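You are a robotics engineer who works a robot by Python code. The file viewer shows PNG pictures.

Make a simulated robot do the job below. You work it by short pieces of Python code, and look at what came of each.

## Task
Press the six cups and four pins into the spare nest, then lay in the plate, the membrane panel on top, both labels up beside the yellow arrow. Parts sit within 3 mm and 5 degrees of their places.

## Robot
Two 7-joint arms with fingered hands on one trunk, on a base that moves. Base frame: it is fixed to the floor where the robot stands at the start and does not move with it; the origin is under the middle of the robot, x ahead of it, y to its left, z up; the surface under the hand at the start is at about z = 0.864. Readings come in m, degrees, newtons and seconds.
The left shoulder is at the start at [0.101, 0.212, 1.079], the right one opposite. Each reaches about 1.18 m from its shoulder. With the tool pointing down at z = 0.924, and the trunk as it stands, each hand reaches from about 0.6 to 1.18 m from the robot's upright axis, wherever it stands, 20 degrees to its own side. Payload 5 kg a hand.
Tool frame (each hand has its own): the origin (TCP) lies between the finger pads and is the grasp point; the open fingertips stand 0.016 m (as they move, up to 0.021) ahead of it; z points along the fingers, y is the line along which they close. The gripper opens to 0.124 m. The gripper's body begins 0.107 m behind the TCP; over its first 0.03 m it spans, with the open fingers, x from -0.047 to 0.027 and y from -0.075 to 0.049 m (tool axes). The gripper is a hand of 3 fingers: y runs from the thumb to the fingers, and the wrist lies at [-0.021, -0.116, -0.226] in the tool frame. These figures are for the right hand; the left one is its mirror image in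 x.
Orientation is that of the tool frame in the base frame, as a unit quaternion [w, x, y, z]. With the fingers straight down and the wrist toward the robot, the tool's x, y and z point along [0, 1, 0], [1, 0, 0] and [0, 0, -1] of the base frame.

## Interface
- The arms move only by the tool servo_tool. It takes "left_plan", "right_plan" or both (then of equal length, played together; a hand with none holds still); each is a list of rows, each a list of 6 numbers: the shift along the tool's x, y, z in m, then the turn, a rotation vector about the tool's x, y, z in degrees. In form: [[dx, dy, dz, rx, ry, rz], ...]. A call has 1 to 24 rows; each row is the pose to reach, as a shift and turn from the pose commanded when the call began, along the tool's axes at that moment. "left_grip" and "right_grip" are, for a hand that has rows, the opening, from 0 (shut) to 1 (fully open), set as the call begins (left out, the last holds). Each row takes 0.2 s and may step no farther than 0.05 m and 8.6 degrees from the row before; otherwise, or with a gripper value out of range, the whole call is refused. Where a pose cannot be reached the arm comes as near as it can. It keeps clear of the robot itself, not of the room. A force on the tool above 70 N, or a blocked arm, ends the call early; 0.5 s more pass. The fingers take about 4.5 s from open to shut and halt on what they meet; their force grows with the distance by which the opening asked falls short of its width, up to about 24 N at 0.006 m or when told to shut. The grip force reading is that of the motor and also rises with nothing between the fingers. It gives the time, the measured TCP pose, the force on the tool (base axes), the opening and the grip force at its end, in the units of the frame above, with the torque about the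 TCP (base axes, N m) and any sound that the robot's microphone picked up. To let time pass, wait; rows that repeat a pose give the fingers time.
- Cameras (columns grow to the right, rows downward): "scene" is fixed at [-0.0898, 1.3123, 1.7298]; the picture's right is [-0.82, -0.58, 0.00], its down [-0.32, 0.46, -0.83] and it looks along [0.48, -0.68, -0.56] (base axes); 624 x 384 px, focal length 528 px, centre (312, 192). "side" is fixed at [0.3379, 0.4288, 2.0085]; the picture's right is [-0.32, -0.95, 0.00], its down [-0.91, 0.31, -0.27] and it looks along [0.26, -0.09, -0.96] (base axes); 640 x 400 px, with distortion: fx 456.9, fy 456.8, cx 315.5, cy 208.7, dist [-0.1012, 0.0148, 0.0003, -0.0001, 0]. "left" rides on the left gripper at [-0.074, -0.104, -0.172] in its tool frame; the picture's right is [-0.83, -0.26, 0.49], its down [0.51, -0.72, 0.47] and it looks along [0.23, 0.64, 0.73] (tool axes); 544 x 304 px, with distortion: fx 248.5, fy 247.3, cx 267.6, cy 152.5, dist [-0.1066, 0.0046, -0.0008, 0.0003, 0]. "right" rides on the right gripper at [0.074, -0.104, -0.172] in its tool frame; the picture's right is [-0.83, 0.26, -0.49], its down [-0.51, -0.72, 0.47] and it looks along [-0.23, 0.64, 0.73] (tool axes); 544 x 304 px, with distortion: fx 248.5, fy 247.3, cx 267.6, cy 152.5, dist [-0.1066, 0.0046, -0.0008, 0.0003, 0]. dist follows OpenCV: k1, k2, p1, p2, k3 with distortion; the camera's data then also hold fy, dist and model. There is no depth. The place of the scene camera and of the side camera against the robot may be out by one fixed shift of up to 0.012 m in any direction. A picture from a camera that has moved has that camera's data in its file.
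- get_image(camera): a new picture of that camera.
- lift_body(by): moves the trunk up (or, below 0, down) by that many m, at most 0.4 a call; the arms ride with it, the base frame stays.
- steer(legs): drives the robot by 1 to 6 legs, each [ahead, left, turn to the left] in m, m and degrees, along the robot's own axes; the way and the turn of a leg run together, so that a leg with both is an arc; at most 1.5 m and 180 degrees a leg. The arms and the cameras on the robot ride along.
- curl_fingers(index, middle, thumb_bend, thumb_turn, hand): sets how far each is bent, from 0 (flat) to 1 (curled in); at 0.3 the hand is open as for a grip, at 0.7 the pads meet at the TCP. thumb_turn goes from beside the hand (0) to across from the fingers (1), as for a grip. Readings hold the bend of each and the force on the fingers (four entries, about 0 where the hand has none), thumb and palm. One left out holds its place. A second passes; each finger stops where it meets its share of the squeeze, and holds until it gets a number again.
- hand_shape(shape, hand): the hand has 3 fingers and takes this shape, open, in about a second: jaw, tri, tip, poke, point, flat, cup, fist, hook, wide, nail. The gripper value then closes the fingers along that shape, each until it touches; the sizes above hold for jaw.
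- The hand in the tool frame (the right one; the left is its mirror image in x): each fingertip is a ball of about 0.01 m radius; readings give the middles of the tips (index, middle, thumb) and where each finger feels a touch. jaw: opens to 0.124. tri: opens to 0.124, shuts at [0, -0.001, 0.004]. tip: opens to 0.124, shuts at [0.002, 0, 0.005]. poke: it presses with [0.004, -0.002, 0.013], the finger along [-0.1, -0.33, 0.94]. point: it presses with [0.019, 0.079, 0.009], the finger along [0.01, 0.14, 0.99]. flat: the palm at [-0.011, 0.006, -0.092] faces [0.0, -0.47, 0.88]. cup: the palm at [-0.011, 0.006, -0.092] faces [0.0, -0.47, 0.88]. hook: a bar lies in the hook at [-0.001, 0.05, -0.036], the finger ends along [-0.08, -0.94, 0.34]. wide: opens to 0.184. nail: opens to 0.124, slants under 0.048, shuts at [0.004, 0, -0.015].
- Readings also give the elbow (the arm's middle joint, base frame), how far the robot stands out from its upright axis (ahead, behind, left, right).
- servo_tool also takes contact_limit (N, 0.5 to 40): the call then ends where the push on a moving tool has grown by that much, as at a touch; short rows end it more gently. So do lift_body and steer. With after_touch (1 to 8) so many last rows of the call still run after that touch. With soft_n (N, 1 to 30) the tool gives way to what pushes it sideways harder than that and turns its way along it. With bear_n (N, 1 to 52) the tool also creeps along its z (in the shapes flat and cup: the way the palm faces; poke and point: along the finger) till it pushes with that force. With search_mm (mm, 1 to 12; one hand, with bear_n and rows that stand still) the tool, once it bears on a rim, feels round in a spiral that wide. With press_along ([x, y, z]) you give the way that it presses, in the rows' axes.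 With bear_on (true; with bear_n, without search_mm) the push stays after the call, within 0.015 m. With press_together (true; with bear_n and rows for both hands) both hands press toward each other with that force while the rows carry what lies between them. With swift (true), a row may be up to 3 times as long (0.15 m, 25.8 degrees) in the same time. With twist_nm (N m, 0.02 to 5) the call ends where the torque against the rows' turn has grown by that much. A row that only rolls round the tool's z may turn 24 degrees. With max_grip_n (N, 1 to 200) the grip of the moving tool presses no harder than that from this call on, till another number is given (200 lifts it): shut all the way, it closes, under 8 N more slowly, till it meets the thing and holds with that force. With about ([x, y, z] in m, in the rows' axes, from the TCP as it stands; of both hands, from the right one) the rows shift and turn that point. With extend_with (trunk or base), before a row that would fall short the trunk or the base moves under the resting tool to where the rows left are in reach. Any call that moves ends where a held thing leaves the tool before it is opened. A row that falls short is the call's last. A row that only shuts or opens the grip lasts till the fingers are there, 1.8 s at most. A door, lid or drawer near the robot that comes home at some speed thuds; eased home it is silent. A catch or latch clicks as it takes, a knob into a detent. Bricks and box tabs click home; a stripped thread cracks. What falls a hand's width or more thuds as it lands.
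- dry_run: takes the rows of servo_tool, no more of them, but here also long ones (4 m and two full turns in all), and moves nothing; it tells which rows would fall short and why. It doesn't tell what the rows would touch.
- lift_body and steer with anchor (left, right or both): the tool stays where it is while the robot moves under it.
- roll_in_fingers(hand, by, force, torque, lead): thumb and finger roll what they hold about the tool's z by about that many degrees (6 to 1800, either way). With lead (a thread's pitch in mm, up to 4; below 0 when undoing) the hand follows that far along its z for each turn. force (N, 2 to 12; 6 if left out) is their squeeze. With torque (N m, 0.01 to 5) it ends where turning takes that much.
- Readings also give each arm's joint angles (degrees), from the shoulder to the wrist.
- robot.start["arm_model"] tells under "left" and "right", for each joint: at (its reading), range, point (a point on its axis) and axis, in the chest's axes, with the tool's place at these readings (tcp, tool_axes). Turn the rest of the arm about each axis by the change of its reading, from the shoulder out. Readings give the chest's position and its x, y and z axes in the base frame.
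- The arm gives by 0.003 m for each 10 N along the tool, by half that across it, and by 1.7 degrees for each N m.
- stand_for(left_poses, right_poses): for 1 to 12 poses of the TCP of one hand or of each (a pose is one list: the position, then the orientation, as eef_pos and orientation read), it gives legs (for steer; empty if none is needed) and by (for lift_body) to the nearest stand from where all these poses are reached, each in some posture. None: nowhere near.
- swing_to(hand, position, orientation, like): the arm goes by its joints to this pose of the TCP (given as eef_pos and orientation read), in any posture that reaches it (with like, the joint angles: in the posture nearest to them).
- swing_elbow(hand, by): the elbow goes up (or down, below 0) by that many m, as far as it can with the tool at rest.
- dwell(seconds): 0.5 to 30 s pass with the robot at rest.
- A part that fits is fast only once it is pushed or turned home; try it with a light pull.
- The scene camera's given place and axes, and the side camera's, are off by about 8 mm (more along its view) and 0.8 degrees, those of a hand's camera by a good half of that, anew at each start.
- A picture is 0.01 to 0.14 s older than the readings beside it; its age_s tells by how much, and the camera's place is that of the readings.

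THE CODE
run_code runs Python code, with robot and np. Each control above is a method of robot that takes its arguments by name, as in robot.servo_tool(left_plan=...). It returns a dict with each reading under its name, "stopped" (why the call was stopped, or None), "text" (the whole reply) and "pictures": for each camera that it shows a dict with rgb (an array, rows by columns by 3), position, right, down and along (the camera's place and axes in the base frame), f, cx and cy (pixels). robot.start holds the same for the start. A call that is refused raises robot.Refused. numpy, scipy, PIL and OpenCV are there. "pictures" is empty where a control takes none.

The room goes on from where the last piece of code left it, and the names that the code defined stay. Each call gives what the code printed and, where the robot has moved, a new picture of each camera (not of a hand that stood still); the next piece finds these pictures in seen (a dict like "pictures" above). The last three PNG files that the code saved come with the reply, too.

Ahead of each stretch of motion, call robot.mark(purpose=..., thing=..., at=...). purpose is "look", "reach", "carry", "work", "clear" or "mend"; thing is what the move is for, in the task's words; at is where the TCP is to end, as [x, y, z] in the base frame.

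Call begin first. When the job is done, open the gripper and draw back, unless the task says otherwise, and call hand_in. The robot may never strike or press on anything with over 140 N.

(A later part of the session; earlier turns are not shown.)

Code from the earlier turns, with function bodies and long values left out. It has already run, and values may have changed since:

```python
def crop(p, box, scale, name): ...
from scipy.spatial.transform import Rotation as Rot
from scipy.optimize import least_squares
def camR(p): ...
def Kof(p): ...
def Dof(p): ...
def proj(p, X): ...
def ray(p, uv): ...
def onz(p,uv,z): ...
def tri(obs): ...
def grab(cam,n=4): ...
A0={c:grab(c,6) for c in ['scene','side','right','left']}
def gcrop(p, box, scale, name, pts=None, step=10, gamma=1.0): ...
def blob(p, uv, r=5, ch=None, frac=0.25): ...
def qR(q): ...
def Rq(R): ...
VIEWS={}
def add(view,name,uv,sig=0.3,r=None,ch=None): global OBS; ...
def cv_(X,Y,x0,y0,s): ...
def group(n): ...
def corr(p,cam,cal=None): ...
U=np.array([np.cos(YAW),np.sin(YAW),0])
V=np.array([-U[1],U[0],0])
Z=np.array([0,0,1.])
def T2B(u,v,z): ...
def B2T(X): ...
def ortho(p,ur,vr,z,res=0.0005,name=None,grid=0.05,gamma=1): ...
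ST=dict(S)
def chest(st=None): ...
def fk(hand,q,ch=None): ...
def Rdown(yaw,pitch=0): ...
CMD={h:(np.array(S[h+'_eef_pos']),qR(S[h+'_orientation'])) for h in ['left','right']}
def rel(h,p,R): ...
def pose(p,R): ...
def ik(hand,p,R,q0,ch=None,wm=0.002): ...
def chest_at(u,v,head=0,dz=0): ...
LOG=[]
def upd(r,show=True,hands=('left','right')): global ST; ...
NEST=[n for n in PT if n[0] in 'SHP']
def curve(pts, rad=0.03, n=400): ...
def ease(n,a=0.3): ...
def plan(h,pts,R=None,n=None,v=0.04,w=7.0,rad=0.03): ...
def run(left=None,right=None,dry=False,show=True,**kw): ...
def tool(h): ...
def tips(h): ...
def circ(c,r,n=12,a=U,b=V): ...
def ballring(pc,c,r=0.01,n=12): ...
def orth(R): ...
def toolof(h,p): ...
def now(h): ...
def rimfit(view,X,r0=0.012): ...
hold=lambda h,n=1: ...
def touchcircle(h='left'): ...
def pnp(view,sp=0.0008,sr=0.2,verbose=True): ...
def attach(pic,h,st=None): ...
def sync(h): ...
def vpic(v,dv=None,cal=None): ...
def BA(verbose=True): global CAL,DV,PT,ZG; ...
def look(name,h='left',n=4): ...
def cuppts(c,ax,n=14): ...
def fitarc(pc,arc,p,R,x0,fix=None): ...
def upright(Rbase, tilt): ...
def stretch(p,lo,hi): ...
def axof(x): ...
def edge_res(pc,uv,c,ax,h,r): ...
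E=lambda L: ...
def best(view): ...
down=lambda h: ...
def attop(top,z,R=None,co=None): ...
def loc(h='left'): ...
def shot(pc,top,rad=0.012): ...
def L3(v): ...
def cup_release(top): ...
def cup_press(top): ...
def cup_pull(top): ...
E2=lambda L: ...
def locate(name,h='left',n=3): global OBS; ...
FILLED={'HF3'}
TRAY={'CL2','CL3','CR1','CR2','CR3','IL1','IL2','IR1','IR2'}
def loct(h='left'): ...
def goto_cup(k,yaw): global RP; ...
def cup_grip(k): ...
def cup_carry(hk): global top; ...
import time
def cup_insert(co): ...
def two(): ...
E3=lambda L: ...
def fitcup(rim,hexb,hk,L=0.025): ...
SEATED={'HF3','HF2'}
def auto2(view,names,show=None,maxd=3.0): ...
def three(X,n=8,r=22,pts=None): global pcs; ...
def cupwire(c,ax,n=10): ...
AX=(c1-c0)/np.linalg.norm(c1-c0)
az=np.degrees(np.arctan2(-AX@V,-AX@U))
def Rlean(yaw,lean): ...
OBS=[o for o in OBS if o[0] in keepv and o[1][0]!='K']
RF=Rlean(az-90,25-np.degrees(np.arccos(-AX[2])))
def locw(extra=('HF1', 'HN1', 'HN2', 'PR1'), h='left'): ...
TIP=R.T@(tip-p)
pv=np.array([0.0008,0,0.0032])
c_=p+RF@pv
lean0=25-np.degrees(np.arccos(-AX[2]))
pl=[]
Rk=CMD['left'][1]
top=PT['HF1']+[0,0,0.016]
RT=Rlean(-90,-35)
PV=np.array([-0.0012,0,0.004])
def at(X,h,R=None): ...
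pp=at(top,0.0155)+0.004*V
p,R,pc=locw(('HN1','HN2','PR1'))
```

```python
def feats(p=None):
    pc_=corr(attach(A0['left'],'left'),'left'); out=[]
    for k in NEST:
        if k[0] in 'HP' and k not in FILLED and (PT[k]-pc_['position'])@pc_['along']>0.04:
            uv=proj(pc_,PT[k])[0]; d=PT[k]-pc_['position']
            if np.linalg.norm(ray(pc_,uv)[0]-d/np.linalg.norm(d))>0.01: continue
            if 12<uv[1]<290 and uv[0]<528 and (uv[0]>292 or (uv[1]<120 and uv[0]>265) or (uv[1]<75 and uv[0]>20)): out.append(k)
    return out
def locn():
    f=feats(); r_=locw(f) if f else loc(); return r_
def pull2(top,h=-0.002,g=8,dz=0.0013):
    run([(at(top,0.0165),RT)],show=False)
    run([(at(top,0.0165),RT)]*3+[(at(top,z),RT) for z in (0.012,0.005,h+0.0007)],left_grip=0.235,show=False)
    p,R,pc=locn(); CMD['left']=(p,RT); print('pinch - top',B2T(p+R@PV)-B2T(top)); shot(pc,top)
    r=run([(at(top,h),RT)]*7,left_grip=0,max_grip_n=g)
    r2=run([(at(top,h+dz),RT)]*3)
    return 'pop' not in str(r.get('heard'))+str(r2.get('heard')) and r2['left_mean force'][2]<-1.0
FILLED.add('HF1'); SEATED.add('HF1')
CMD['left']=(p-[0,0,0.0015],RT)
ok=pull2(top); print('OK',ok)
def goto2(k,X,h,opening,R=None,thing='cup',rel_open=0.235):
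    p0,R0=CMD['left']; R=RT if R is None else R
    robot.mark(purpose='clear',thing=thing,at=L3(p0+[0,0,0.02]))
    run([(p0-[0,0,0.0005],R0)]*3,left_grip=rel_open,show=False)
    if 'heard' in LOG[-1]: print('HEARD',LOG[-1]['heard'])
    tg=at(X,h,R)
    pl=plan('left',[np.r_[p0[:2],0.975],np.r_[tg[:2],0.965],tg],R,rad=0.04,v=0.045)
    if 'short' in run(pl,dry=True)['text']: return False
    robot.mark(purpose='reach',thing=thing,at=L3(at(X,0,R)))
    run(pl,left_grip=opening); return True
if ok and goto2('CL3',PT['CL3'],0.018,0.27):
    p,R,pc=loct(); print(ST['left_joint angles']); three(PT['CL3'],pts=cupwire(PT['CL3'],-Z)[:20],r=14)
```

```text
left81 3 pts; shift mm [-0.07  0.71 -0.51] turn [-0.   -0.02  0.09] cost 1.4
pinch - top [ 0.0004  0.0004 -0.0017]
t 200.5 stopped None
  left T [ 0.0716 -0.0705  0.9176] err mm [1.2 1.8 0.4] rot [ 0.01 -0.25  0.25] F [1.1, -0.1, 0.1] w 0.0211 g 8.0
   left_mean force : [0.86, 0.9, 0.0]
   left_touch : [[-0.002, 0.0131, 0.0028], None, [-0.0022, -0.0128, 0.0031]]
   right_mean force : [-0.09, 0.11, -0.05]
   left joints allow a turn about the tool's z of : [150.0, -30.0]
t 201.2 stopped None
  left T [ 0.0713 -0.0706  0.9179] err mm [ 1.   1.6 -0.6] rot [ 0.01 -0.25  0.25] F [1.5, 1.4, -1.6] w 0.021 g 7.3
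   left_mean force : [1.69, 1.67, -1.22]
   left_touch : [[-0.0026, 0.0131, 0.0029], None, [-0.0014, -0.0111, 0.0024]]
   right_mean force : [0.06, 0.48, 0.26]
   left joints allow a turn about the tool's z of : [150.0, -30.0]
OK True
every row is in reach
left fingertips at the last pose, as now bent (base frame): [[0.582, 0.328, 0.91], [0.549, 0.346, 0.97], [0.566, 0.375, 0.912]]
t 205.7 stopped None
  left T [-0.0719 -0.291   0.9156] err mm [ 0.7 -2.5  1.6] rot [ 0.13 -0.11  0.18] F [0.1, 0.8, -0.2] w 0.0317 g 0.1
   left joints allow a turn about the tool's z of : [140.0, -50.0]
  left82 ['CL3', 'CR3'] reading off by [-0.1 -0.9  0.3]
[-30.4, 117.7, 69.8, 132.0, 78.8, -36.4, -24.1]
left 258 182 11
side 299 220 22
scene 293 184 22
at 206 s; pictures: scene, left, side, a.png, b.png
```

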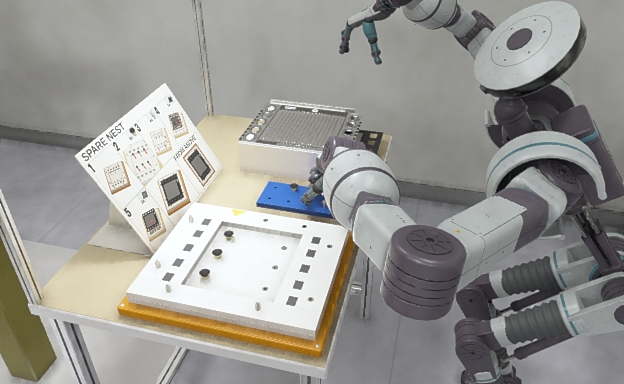

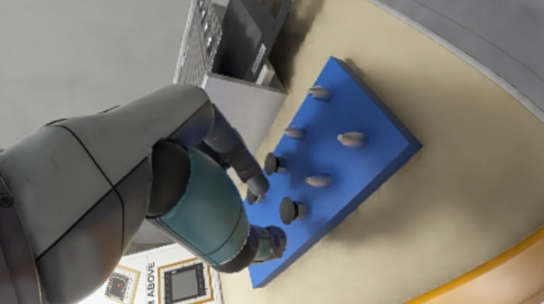

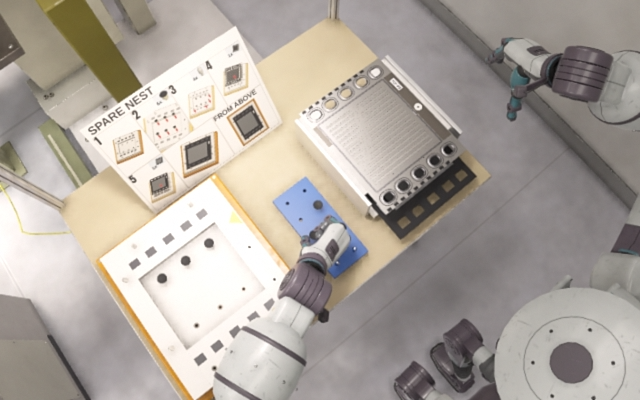

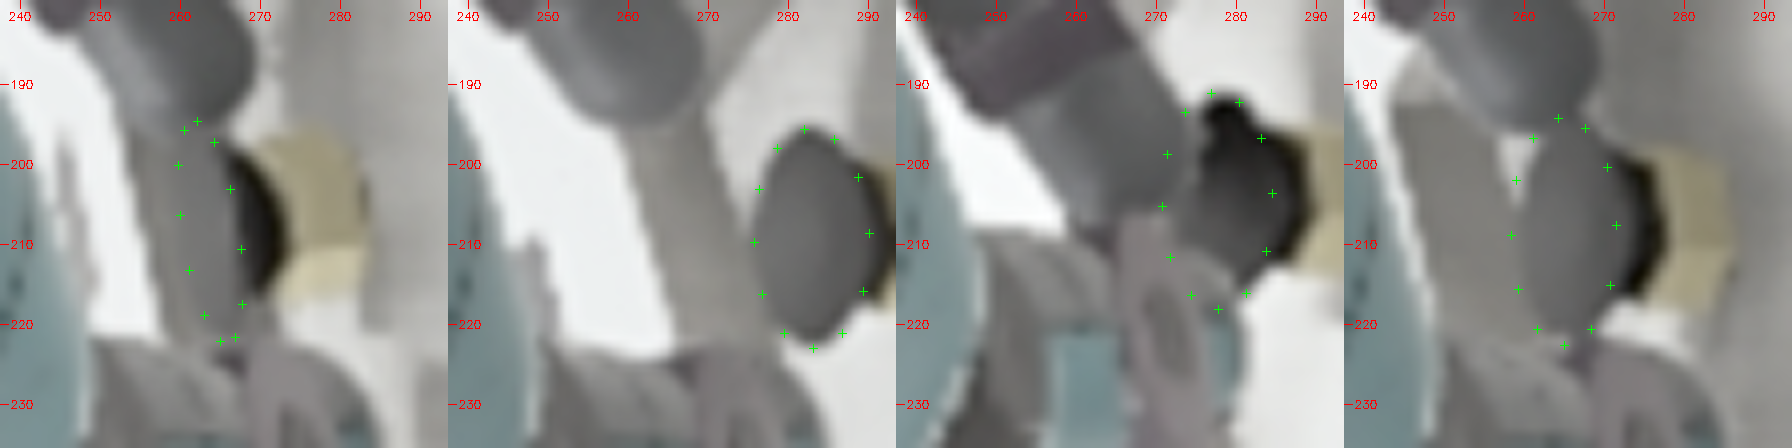

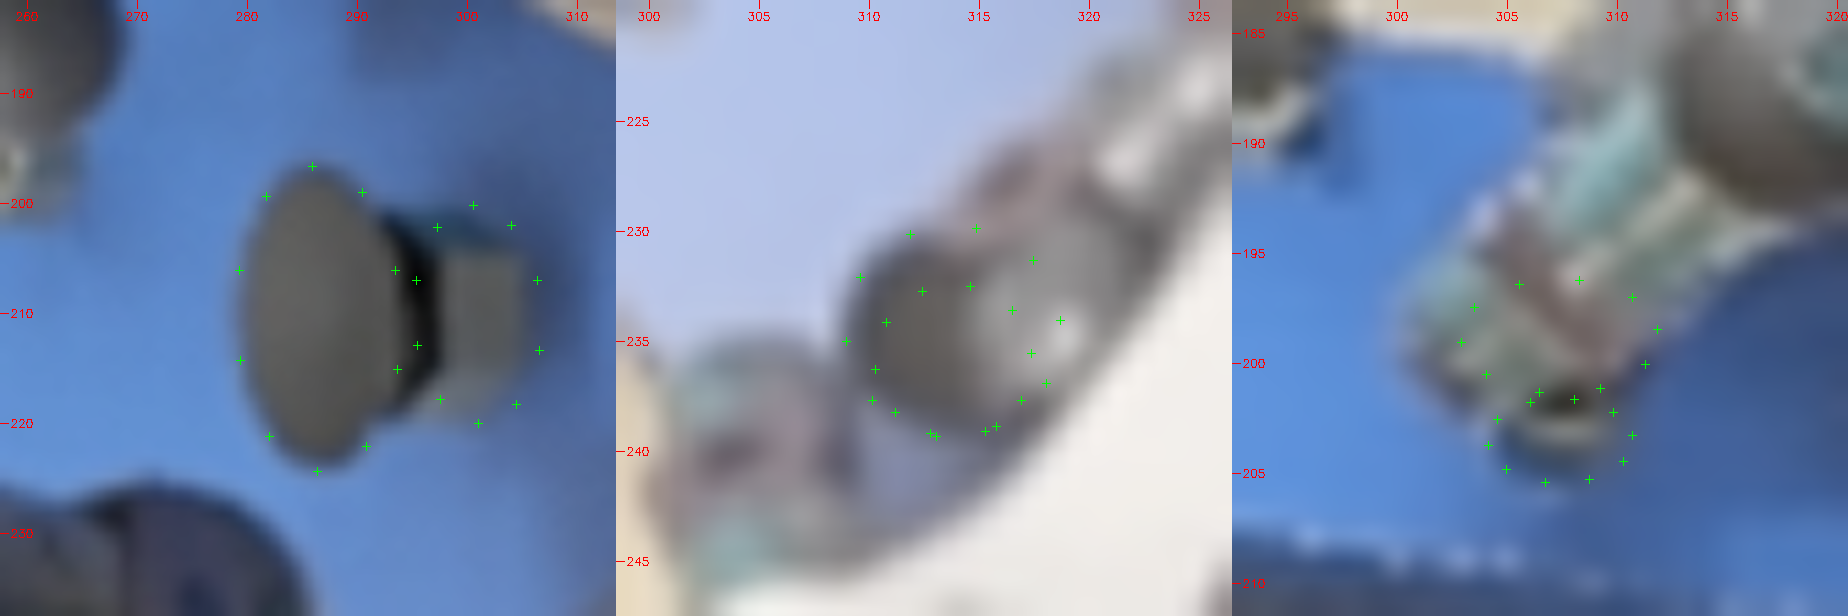

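```python
PINVIEW=dict(pc); PINVIEW.update({k:v for k,v in grab('left',8).items() if k in('rgb','rgbf')})
def pick2(k,h=-0.0025,g=6):
    global pc
    p,R,pc=loct(); CMD['left']=(p,RT)
    run(plan('left',[at(PT[k],0.012),at(PT[k],h)],RT,n=4))
    p,R,pc=loct(); print('pinch - top',B2T(p+R@PV)-B2T(PT[k])); shot(pc,PT[k])
    run(hold('left',1),left_grip=0,max_grip_n=g); TRAY.discard(k); print(ST['left_fingertips'],ST['left_finger forces'])
    p2,R2,pc=loct(); shot(pc,PT[k])
    return R.T@(PT[k]-p)
CT=pick2('CL3')
p0=CMD['left'][0]
robot.mark(purpose='carry',thing='cup',at=L3(at(PT['HN3'],0.014)))
run([(p0+[0,0,z],RT) for z in (0.002,0.007,0.014,0.021,0.025)]); print(ST['left_fingertips'],ST['left_finger forces'])
p,R,pc=loct(); shot(pc,p+R@CT)
three(p+R@CT-[0,0,0.012],pts=cupwire(p+R@CT,-Z),r=14)
def pinwire(b): return circ(b,0.006,8)+circ(b+[0,0,0.012],0.006,8)+circ(b+[0,0,0.022],0.002,4)
gcrop(PINVIEW,(278,80,372,195),10,'c.png',proj(PINVIEW,sum([pinwire(PT[k]-[0,0,0.022]) for k in ['IL1','IL2','IR1','IR2']],[])));
```

```text
left83 ['CL3', 'CR3'] reading off by [-0.2 -0.8  0.3]
t 206.9 stopped None
  left T [-0.0726 -0.2869  0.893 ] err mm [-1.3  1.1 -0.5] rot [ 0.05 -0.24  0.14] F [0.5, 0.3, -1.1] w 0.0317 g 0.1
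   left joints allow a turn about the tool's z of : [150.0, -50.0]
  left84 ['CL3', 'IR2'] reading off by [ 2.1 -0.4 -0.9]
pinch - top [-0.0027  0.0026 -0.0021]
t 208.2 stopped None
  left T [-0.0726 -0.2866  0.8932] err mm [-1.4  1.4 -0.3] rot [ 0.13 -0.11  0.18] F [0.1, 1.8, -0.2] w 0.0205 g 2.6
   left_mean force : [-0.34, -0.01, 0.33]
   left_touch : [[0.0006, 0.0124, 0.0019], None, [0.0026, -0.0116, 0.0024]]
   right_mean force : [-0.03, -0.18, 0.01]
   left joints allow a turn about the tool's z of : [150.0, -50.0]
[[-0.0021, 0.0169, 0.0046], [0.0117, -0.0037, -0.0623], [0.0002, -0.021, 0.0031]] [1.6, 0.0, 0.0, 0.1, 2.0, 0.0]
Traceback (most recent call last):
  File "code53", line 16, in loct
    q=pnp(name,sp=0.0009,sr=0.1,verbose=False); p,R=toolof(h,q)
  File "code19", line 12, in pnp
    s=least_squares(res,np.zeros(6),x_scale=0.001,loss='soft_l1',f_scale=2)
  File "code19", line 10, in res
    r=((proj(corr(mk(x),cam),[PT[o[1]] for o in os_])-np.array([o[2] for o in os_]))/np.array([o[3] for o in os_])[:,None]).ravel()
        ~~~~^^^^^^^^^^^^^^^^^^^^^^^^^^^^^^^^^^^^^^^^^
  File "code3", line 10, in proj
    c=(X-p['position'])@camR(p).T
       ~^~~~~~~~~~~~~~
ValueError: operands could not be broadcast together with shapes (1,0) (3,)
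at 208 s; pictures: scene, left, side, a.png
```

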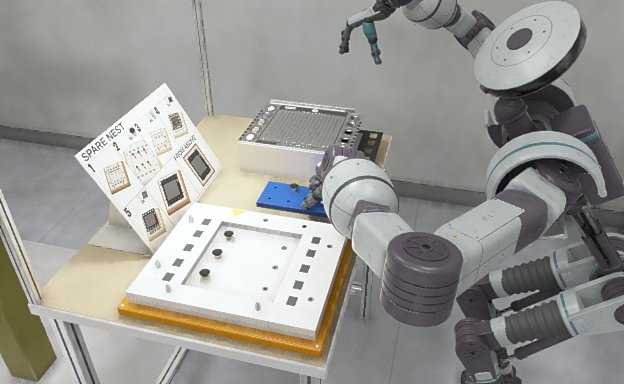

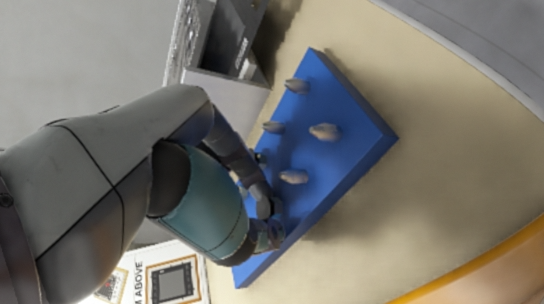

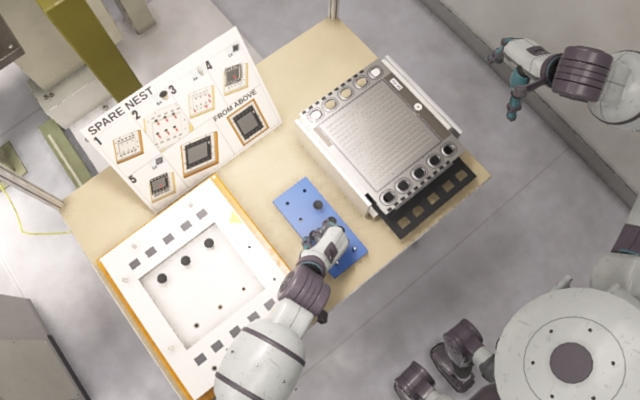

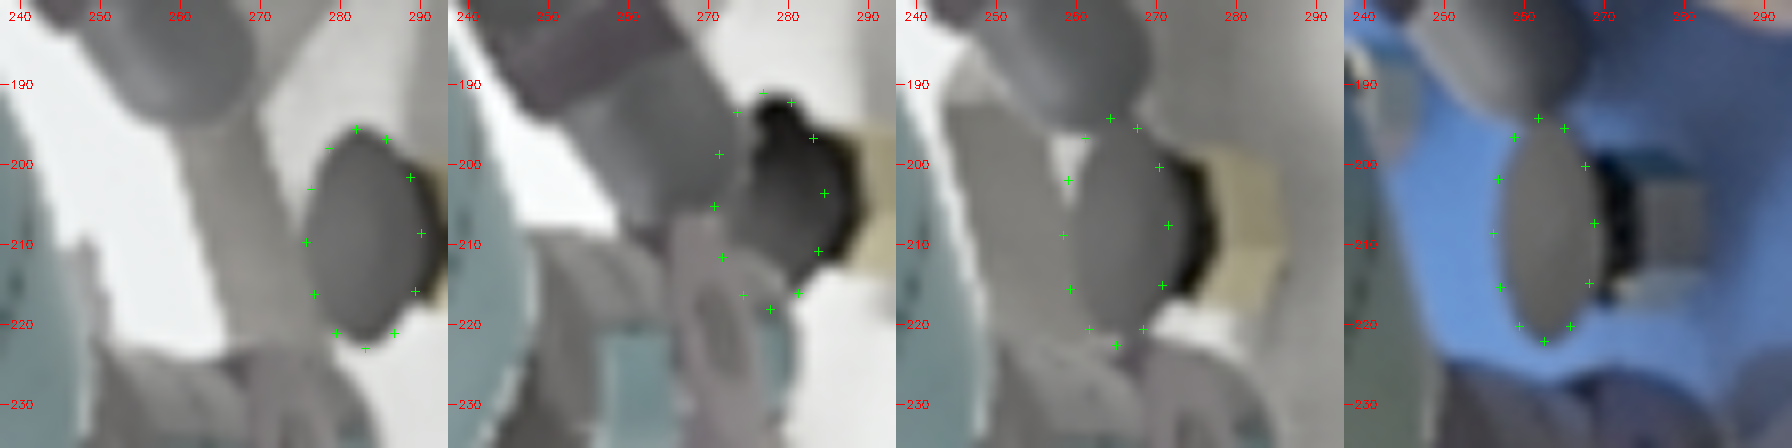

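```python
_pnp=pnp
def pnp(view,**kw):
    if not any(o[0]==view for o in OBS): return VIEWS[view][1]
    return _pnp(view,**kw)
CT=np.array([0.0014,0.0006,0.0025])
p0=CMD['left'][0]
robot.mark(purpose='carry',thing='cup',at=L3(at(PT['HN3'],0.014)))
run([(p0+[0,0,z],RT) for z in (0.001,0.004,0.010,0.018,0.025)]); print(ST['left_fingertips'],ST['left_finger forces'])
p,R,pc=loct()
three(p+R@CT-[0,0,0.012],pts=cupwire(p+R@CT,-Z),r=14)
def pinwire(b): return circ(b,0.006,8)+circ(b+[0,0,0.012],0.006,8)+circ(b+[0,0,0.022],0.002,4)
gcrop(PINVIEW,(278,80,372,195),10,'c.png',proj(PINVIEW,sum([pinwire(PT[k]-[0,0,0.022]) for k in ['IL1','IL2','IR1','IR2']],[])));
```

```text
t 209.6 stopped None
  left T [-0.0724 -0.2878  0.92  ] err mm [-0.8  0.3  1.5] rot [ 0.05 -0.24  0.14] F [-0.7, 0.4, -0.3] w 0.0198 g 2.8
   left_touch : [[-0.001, 0.0115, 0.0036], None, [0.0011, -0.0114, 0.0017]]
   left joints allow a turn about the tool's z of : [150.0, -50.0]
[[-0.0016, 0.0169, 0.0051], [0.0128, -0.0043, -0.0649], [-0.0006, -0.0202, 0.0036]] [2.1, 0.0, 0.0, 0.1, 1.8, 0.0]
  left86 ['CR3'] reading off by [ 0.  -0.9  0.7]
left 246 181 11
side 299 219 22
scene 292 180 22
at 210 s; pictures: scene, left, side, b.png, c.png
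```

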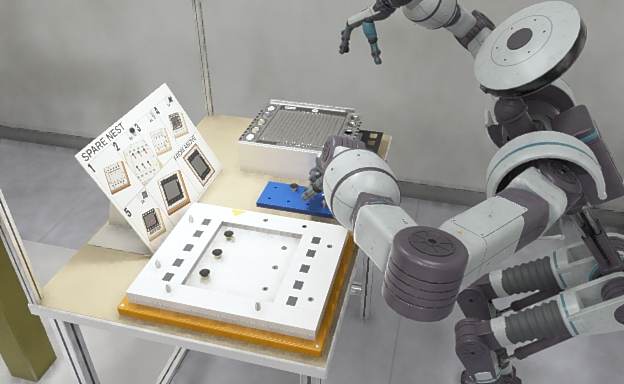

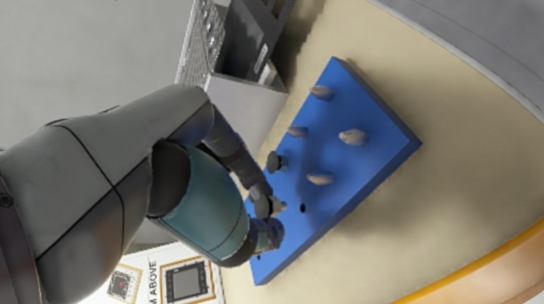

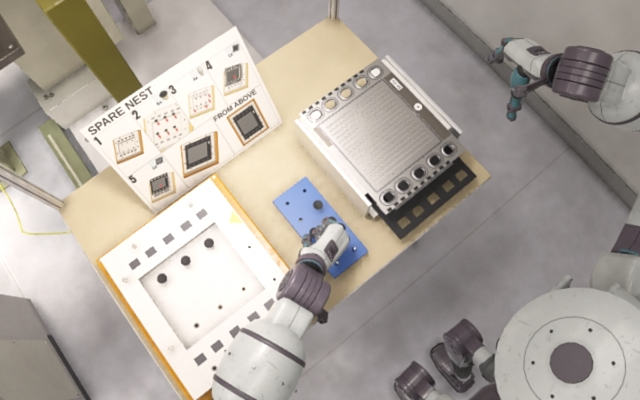

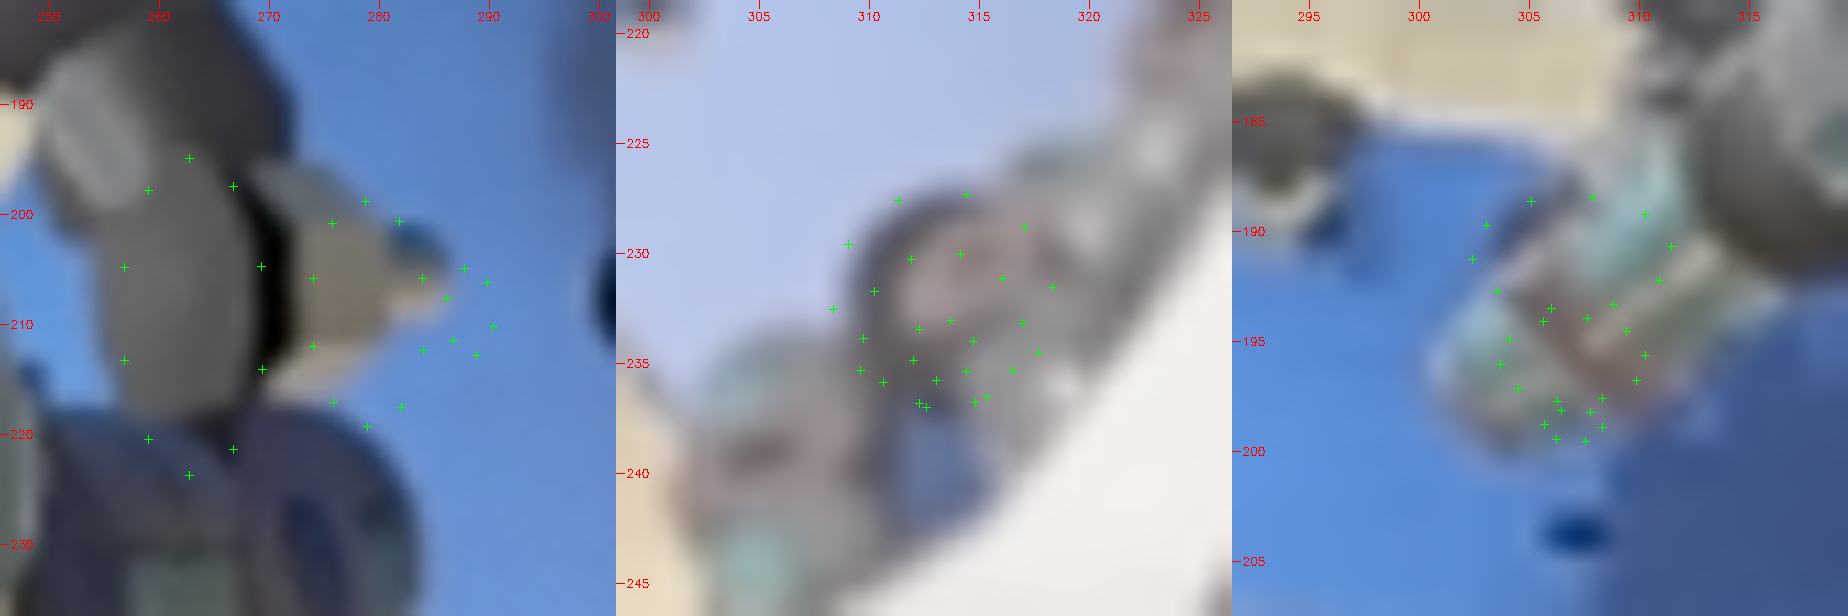

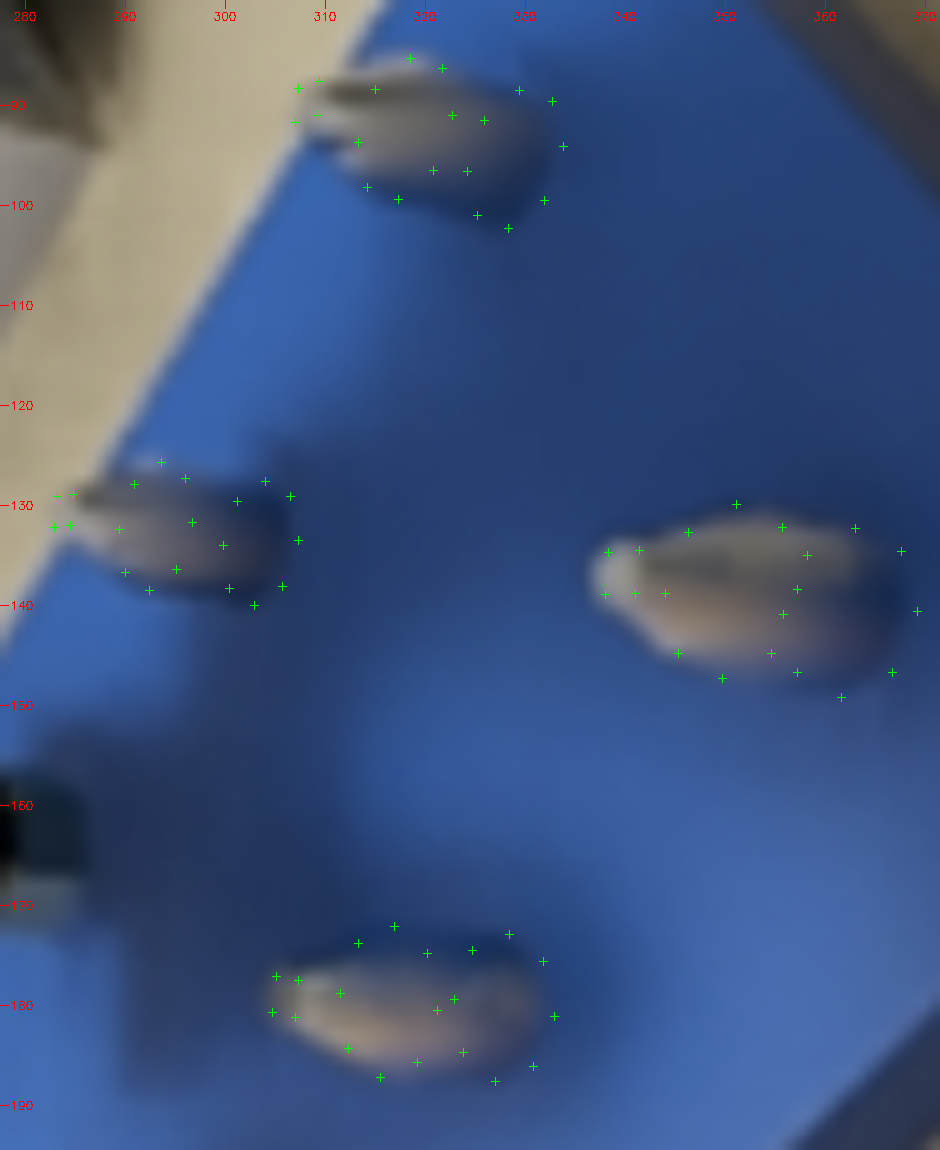

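```python
def carry2(hk,h,thing='cup'):
    global p,R,pc,top,HK
    HK=hk; top=PT[hk]+[0,0,0.016]; p0,R0=CMD['left']; tg=at(PT[hk],h)
    robot.mark(purpose='carry',thing=thing,at=L3(at(PT[hk],0.014)))
    pl=plan('left',[np.r_[p0[:2],0.975],np.r_[tg[:2],0.975],tg],RT,rad=0.04,v=0.035)
    if 'short' in run(pl,dry=True)['text']: return False
    run(pl); print(ST['left_finger forces'])
    p,R,pc=locn(); CMD['left']=(p,RT); return True
carry2('HN3',0.030)
def zoom(pts=None,name='c.png'): gcrop(pc,(245,185,305,230),20,name,None if pts is None else proj(pc,pts),step=5,gamma=0.8)
zoom([PT[HK]]); three(p+R@CT-[0,0,0.012],pts=cupwire(p+R@CT,-Z),r=14)
```

```text
every row is in reach
left fingertips at the last pose, as now bent (base frame): [[0.457, 0.673, 0.928], [0.423, 0.683, 0.992], [0.444, 0.707, 0.93]]
t 213.3 stopped None
  left T [-0.0704  0.0701  0.9323] err mm [-1.1  0.8 -0.9] rot [ 0.05 -0.24  0.14] F [-0.5, -0.8, -1.0] w 0.015 g 2.6
   left_touch : [[-0.0018, 0.0091, 0.0061], None, [0.0004, -0.0107, 0.0018]]
   left joints allow a turn about the tool's z of : [130.0, -50.0]
[2.8, 0.0, 0.1, 0.0, 2.4, 0.0]
left87 4 pts; shift mm [0.38 1.4  0.74] turn [-0.03  0.08 -0.15] cost 1.7
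left 246 181 11
side 178 310 22
scene 249 267 22
at 213 s; pictures: scene, left, side, c.png, b.png
```

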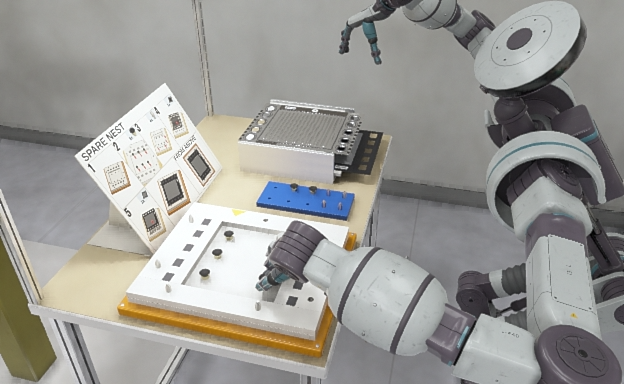

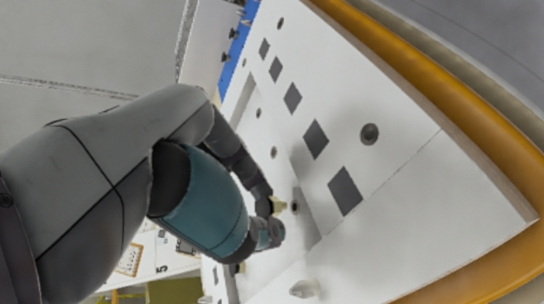

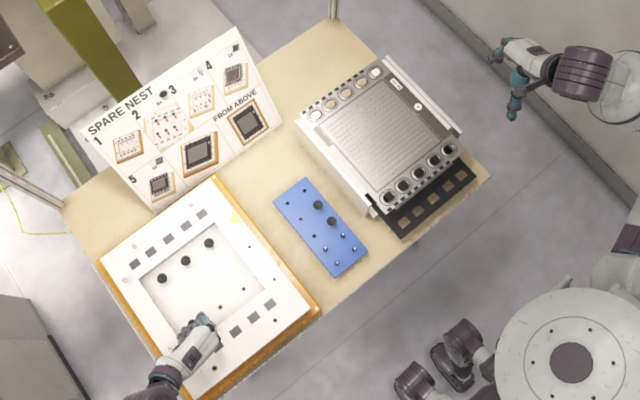

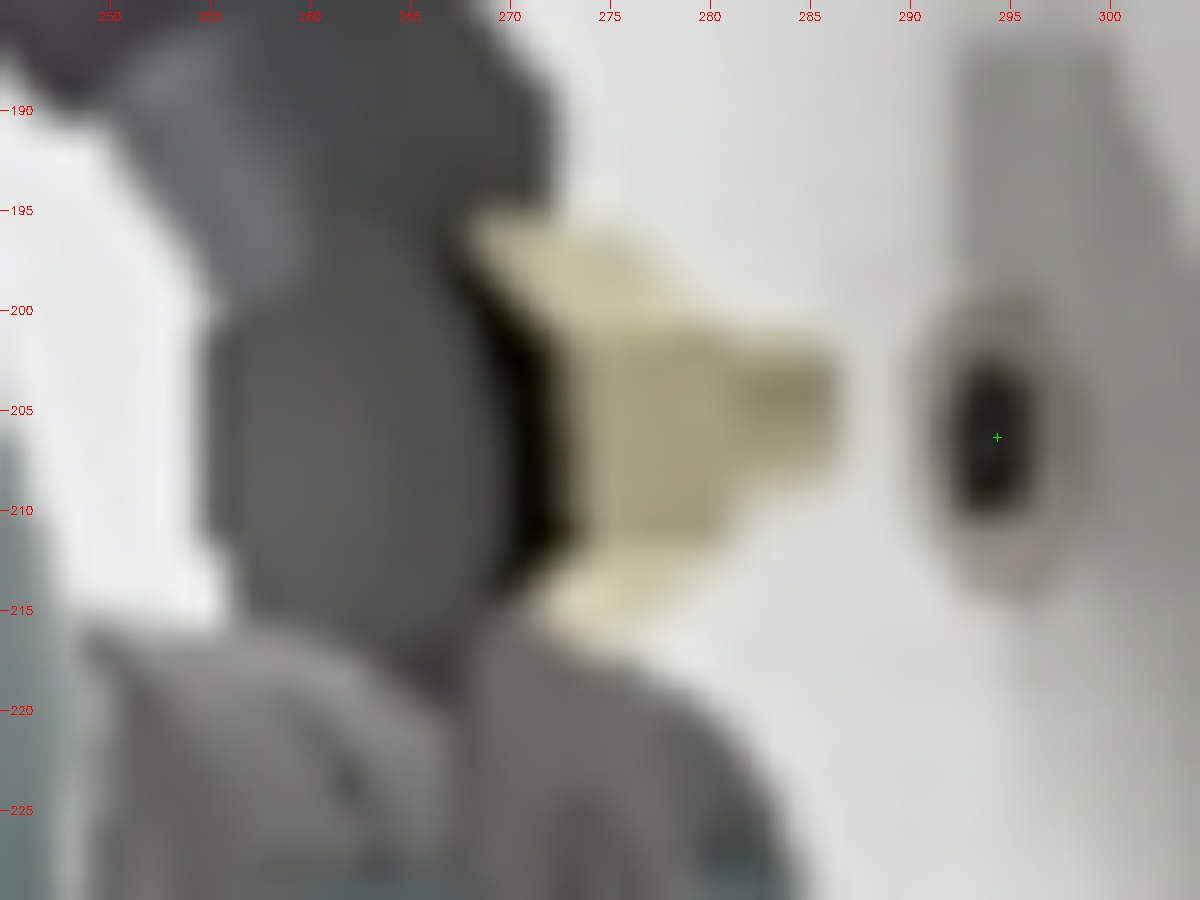

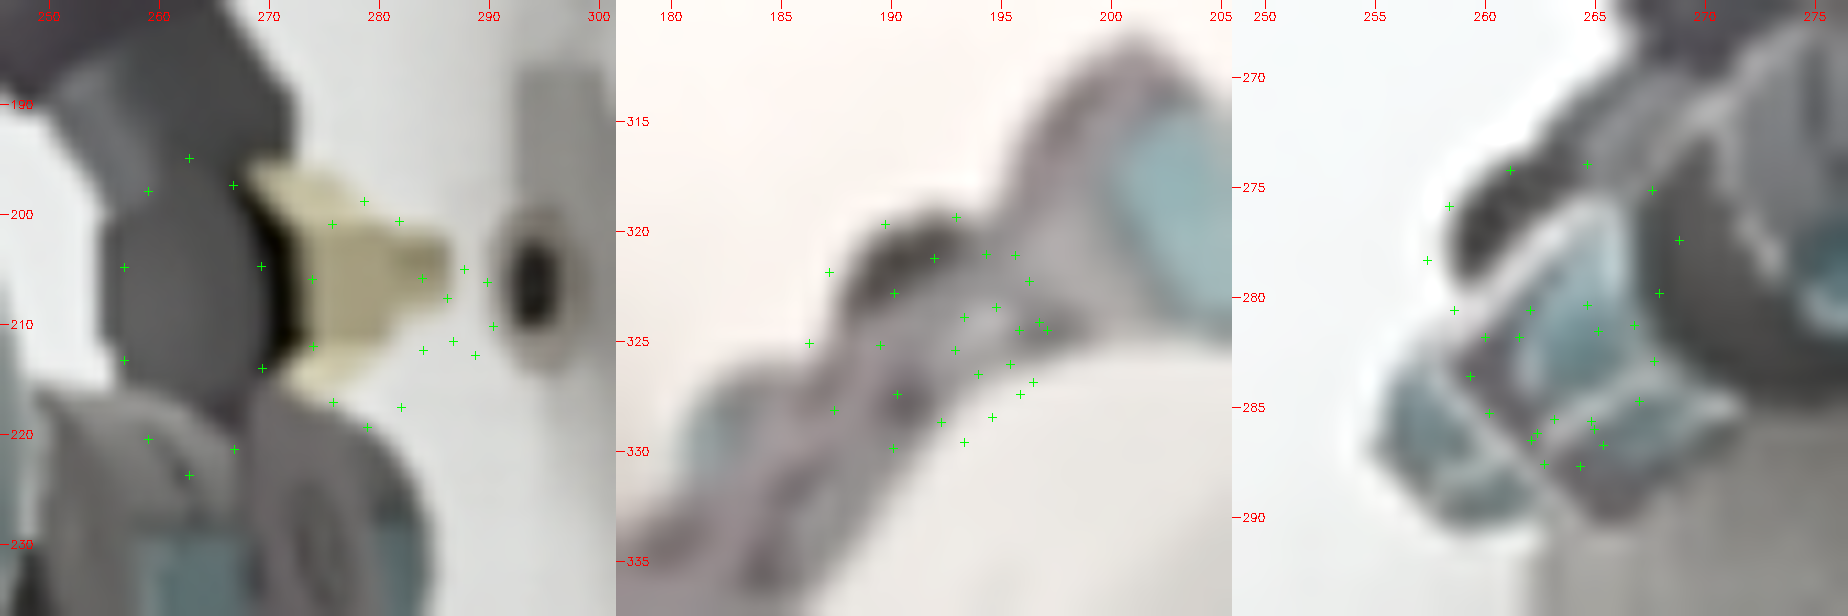

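```python
E4=lambda L:np.array([cv_(x,y,245,185,20) for x,y in L]).reshape(-1,2)
def wax(x): return Rot.from_rotvec(x[3]*U+x[4]*V).apply(-Z)
def fit_cup(rim,hexb,stem,sides,dims=(0.012,0.0087,0.016,0.0035,0.0255)):
    rim,hexb,stem,sides=map(E4,(rim,hexb,stem,sides)); rr,rh,hh,rs,L=dims
    tm=p+R@np.mean([t for t in ST['left_touch'] if t],0); c00=p+R@CT
    def f(x):
        ax=wax(x); c=c00+x[:3]; w=tm-c; w=w-(w@ax)*ax
        d=ray(pc,sides); n=np.cross(d,ax); n/=np.linalg.norm(n,axis=1,keepdims=True); sd=n@(c-pc['position'])
        return np.r_[edge_res(pc,rim,c,ax,0,rr)/0.0005,edge_res(pc,hexb,c,ax,hh,rh)/0.0005,edge_res(pc,stem,c,ax,L,rs)/0.0006,sd.mean()/0.0002,w/0.001]
    s_=least_squares(f,np.zeros(5),x_scale=[.001]*3+[.05]*2); x=s_.x; c=c00+x[:3]; ax=wax(x)
    print('top - hole',B2T(c)-B2T(PT[HK]),'axis uv deg',np.degrees([ax@U,ax@V]),'tip - hole',B2T(c+L*ax)-B2T(PT[HK]),np.round(s_.fun,1))
    zoom(cupwire(c,ax)); return c,ax
c,ax=fit_cup([(205,330),(197,440),(203,540),(228,605),(440,290),(490,380),(508,470),(495,570)],[(620,232),(728,335),(735,540),(610,655)],[(843,415)],[(800,335),(800,485)])
```

```text
top - hole [0.0007 0.0013 0.034 ] axis uv deg [ 2.2524 -8.55  ] tip - hole [ 0.0017 -0.0025  0.0088] [-0.6 -1.4 -0.5 -1.4 -0.7  0.7  0.7 -1.1  0.8 -0.6 -1.9  3.4 -1.   0.8 -1.1  2.1 -0.4]
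at 213 s; pictures: c.png
```

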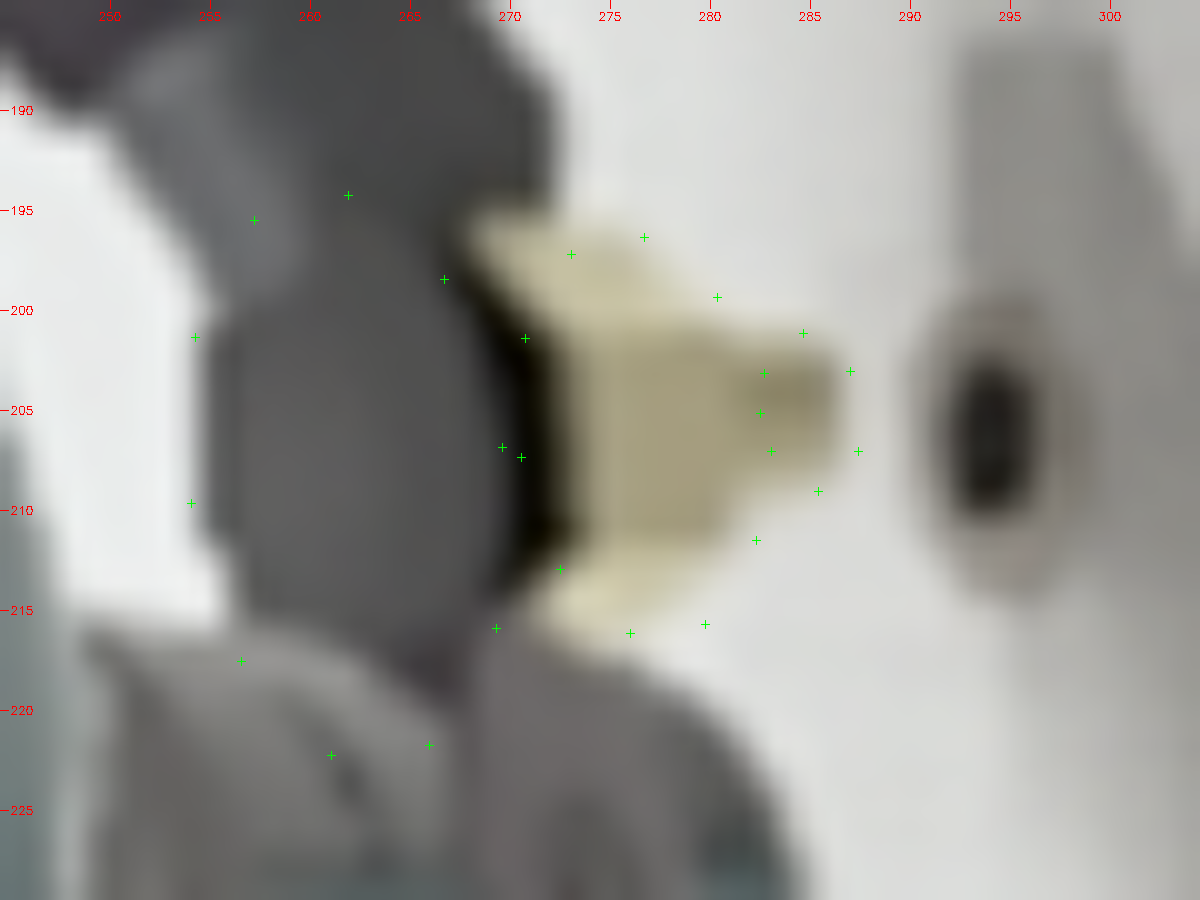

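```python
def level_to(c,ax,hgt,n=4,L=0.0255):
    global RI,TIP,p,R,pc
    TIP=R.T@(c+L*ax-p); dR=Rot.align_vectors([-Z],[ax])[0].as_matrix(); RI=dR@CMD['left'][1]
    run(plan('left',[PT[HK]+[0,0,hgt]-dR@R@TIP],RI,n=n))
    FILLED.add(HK); p,R,pc=locn(); CMD['left']=(p,RI); print('tip - hole',B2T(p+R@TIP)-B2T(PT[HK]))
    zoom([PT[HK]]+circ(PT[HK],0.004,8))
d=(c-pc['position']); d/=np.linalg.norm(d)
level_to(c+0.0015*d,ax,0.0012)
```

```text
t 214.6 stopped None
  left T [-0.0709  0.0701  0.9278] err mm [ 0.6 -0.3  1. ] rot [-0.25  0.19  0.18] F [0.3, 0.6, -0.3] w 0.0149 g 3.1
   left_touch : [[-0.001, 0.0103, 0.0042], None, [0.0008, -0.0114, 0.003]]
   left joints allow a turn about the tool's z of : [130.0, -210.0]
left88 3 pts; shift mm [-0.55  1.32 -0.41] turn [ 0.1   0.   -0.18] cost 3.7
tip - hole [0.0002 0.0009 0.0018]
at 215 s; pictures: scene, left, side, c.png
```

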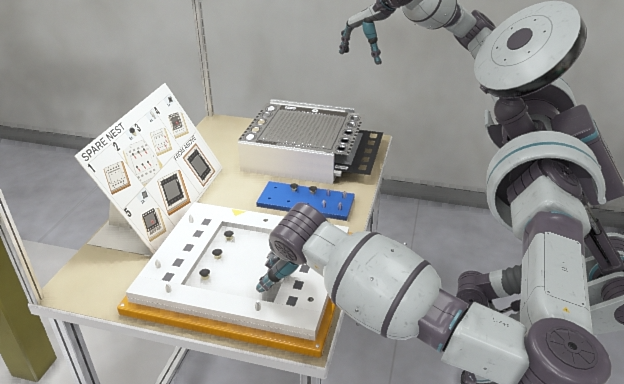

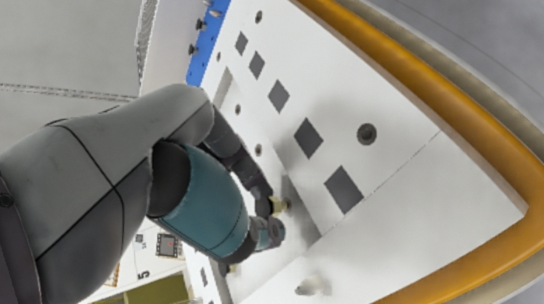

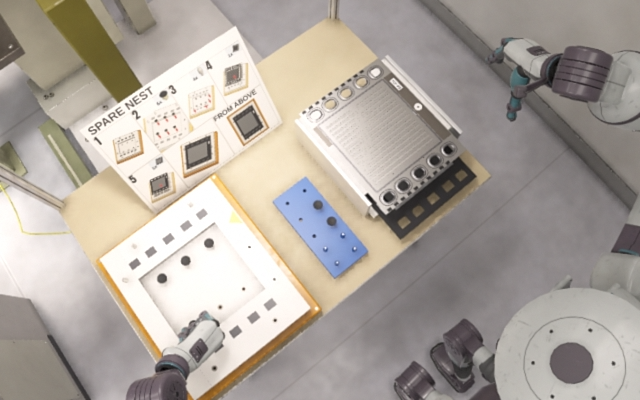

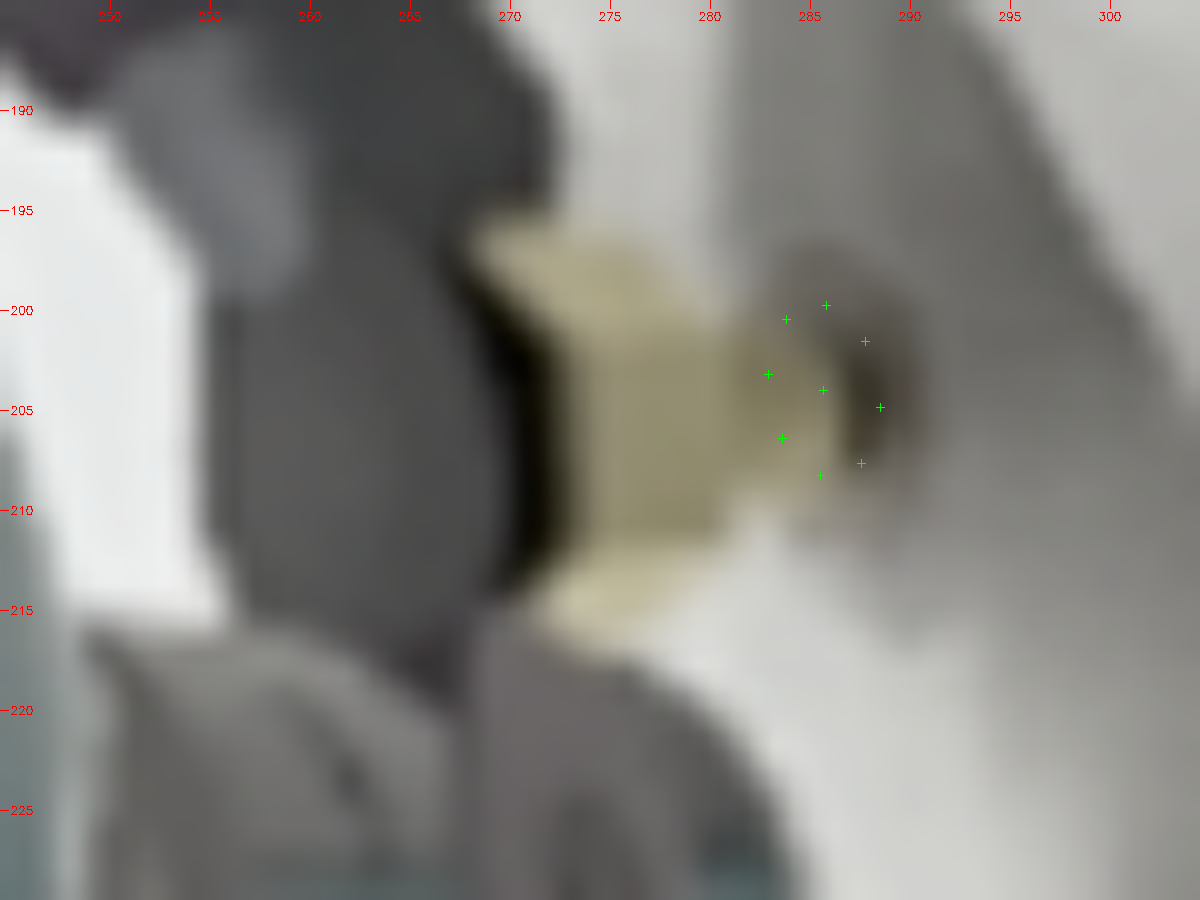

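```python
def sink(depth=0.008,lim=1.5,dxy=(0,0)):
    global p,R,pc
    p1=PT[HK]-R@TIP+dxy[0]*U+dxy[1]*V; h0=(p+R@TIP-PT[HK])[2]
    zs=[max(min(h0,0.0015),0.0008)]+[z for z in (0.0,-0.001,-0.0025,-0.004,-0.006,-0.008,-0.0095) if z>=-depth-1e-6]
    r=run([(p1+[0,0,z],RI) for z in zs],contact_limit=lim)
    p,R,pc=locn(); CMD['left']=(p,RI); print('tip - hole',B2T(p+R@TIP)-B2T(PT[HK]),ST['left_finger forces'])
    zoom([PT[HK]]+circ(PT[HK],0.004,8)); return (p+R@TIP-PT[HK])[2]
sink()
```

```text
t 216.7 stopped stopped in row 7 (left hand): the force on the tool changed by as much as was asked; the commanded pose now lies on the row's line, as far along as the tool got
  left T [-0.0725  0.0698  0.9185] err mm [-0.9 -1.2  0.9] rot [-0.18 -0.01  0.04] F [-0.1, -0.4, 0.7] w 0.0151 g 3.4
   left_touch : [[-0.0005, 0.0097, 0.0041], None, [0.0001, -0.0092, 0.0029]]
   left joints allow a turn about the tool's z of : [130.0, -200.0]
   stopped in row 7 (left hand) : the force on the tool changed by as much as was asked; the commanded pose now lies on the row's line, as far along as the tool got
left89 3 pts; shift mm [0.22 0.53 1.04] turn [ 0.06  0.02 -0.09] cost 2.6
tip - hole [-0.0008 -0.0004 -0.0061] [2.4, 0.0, 0.0, 0.0, 2.5, 0.1]
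at 217 s; pictures: scene, left, side, c.png
```

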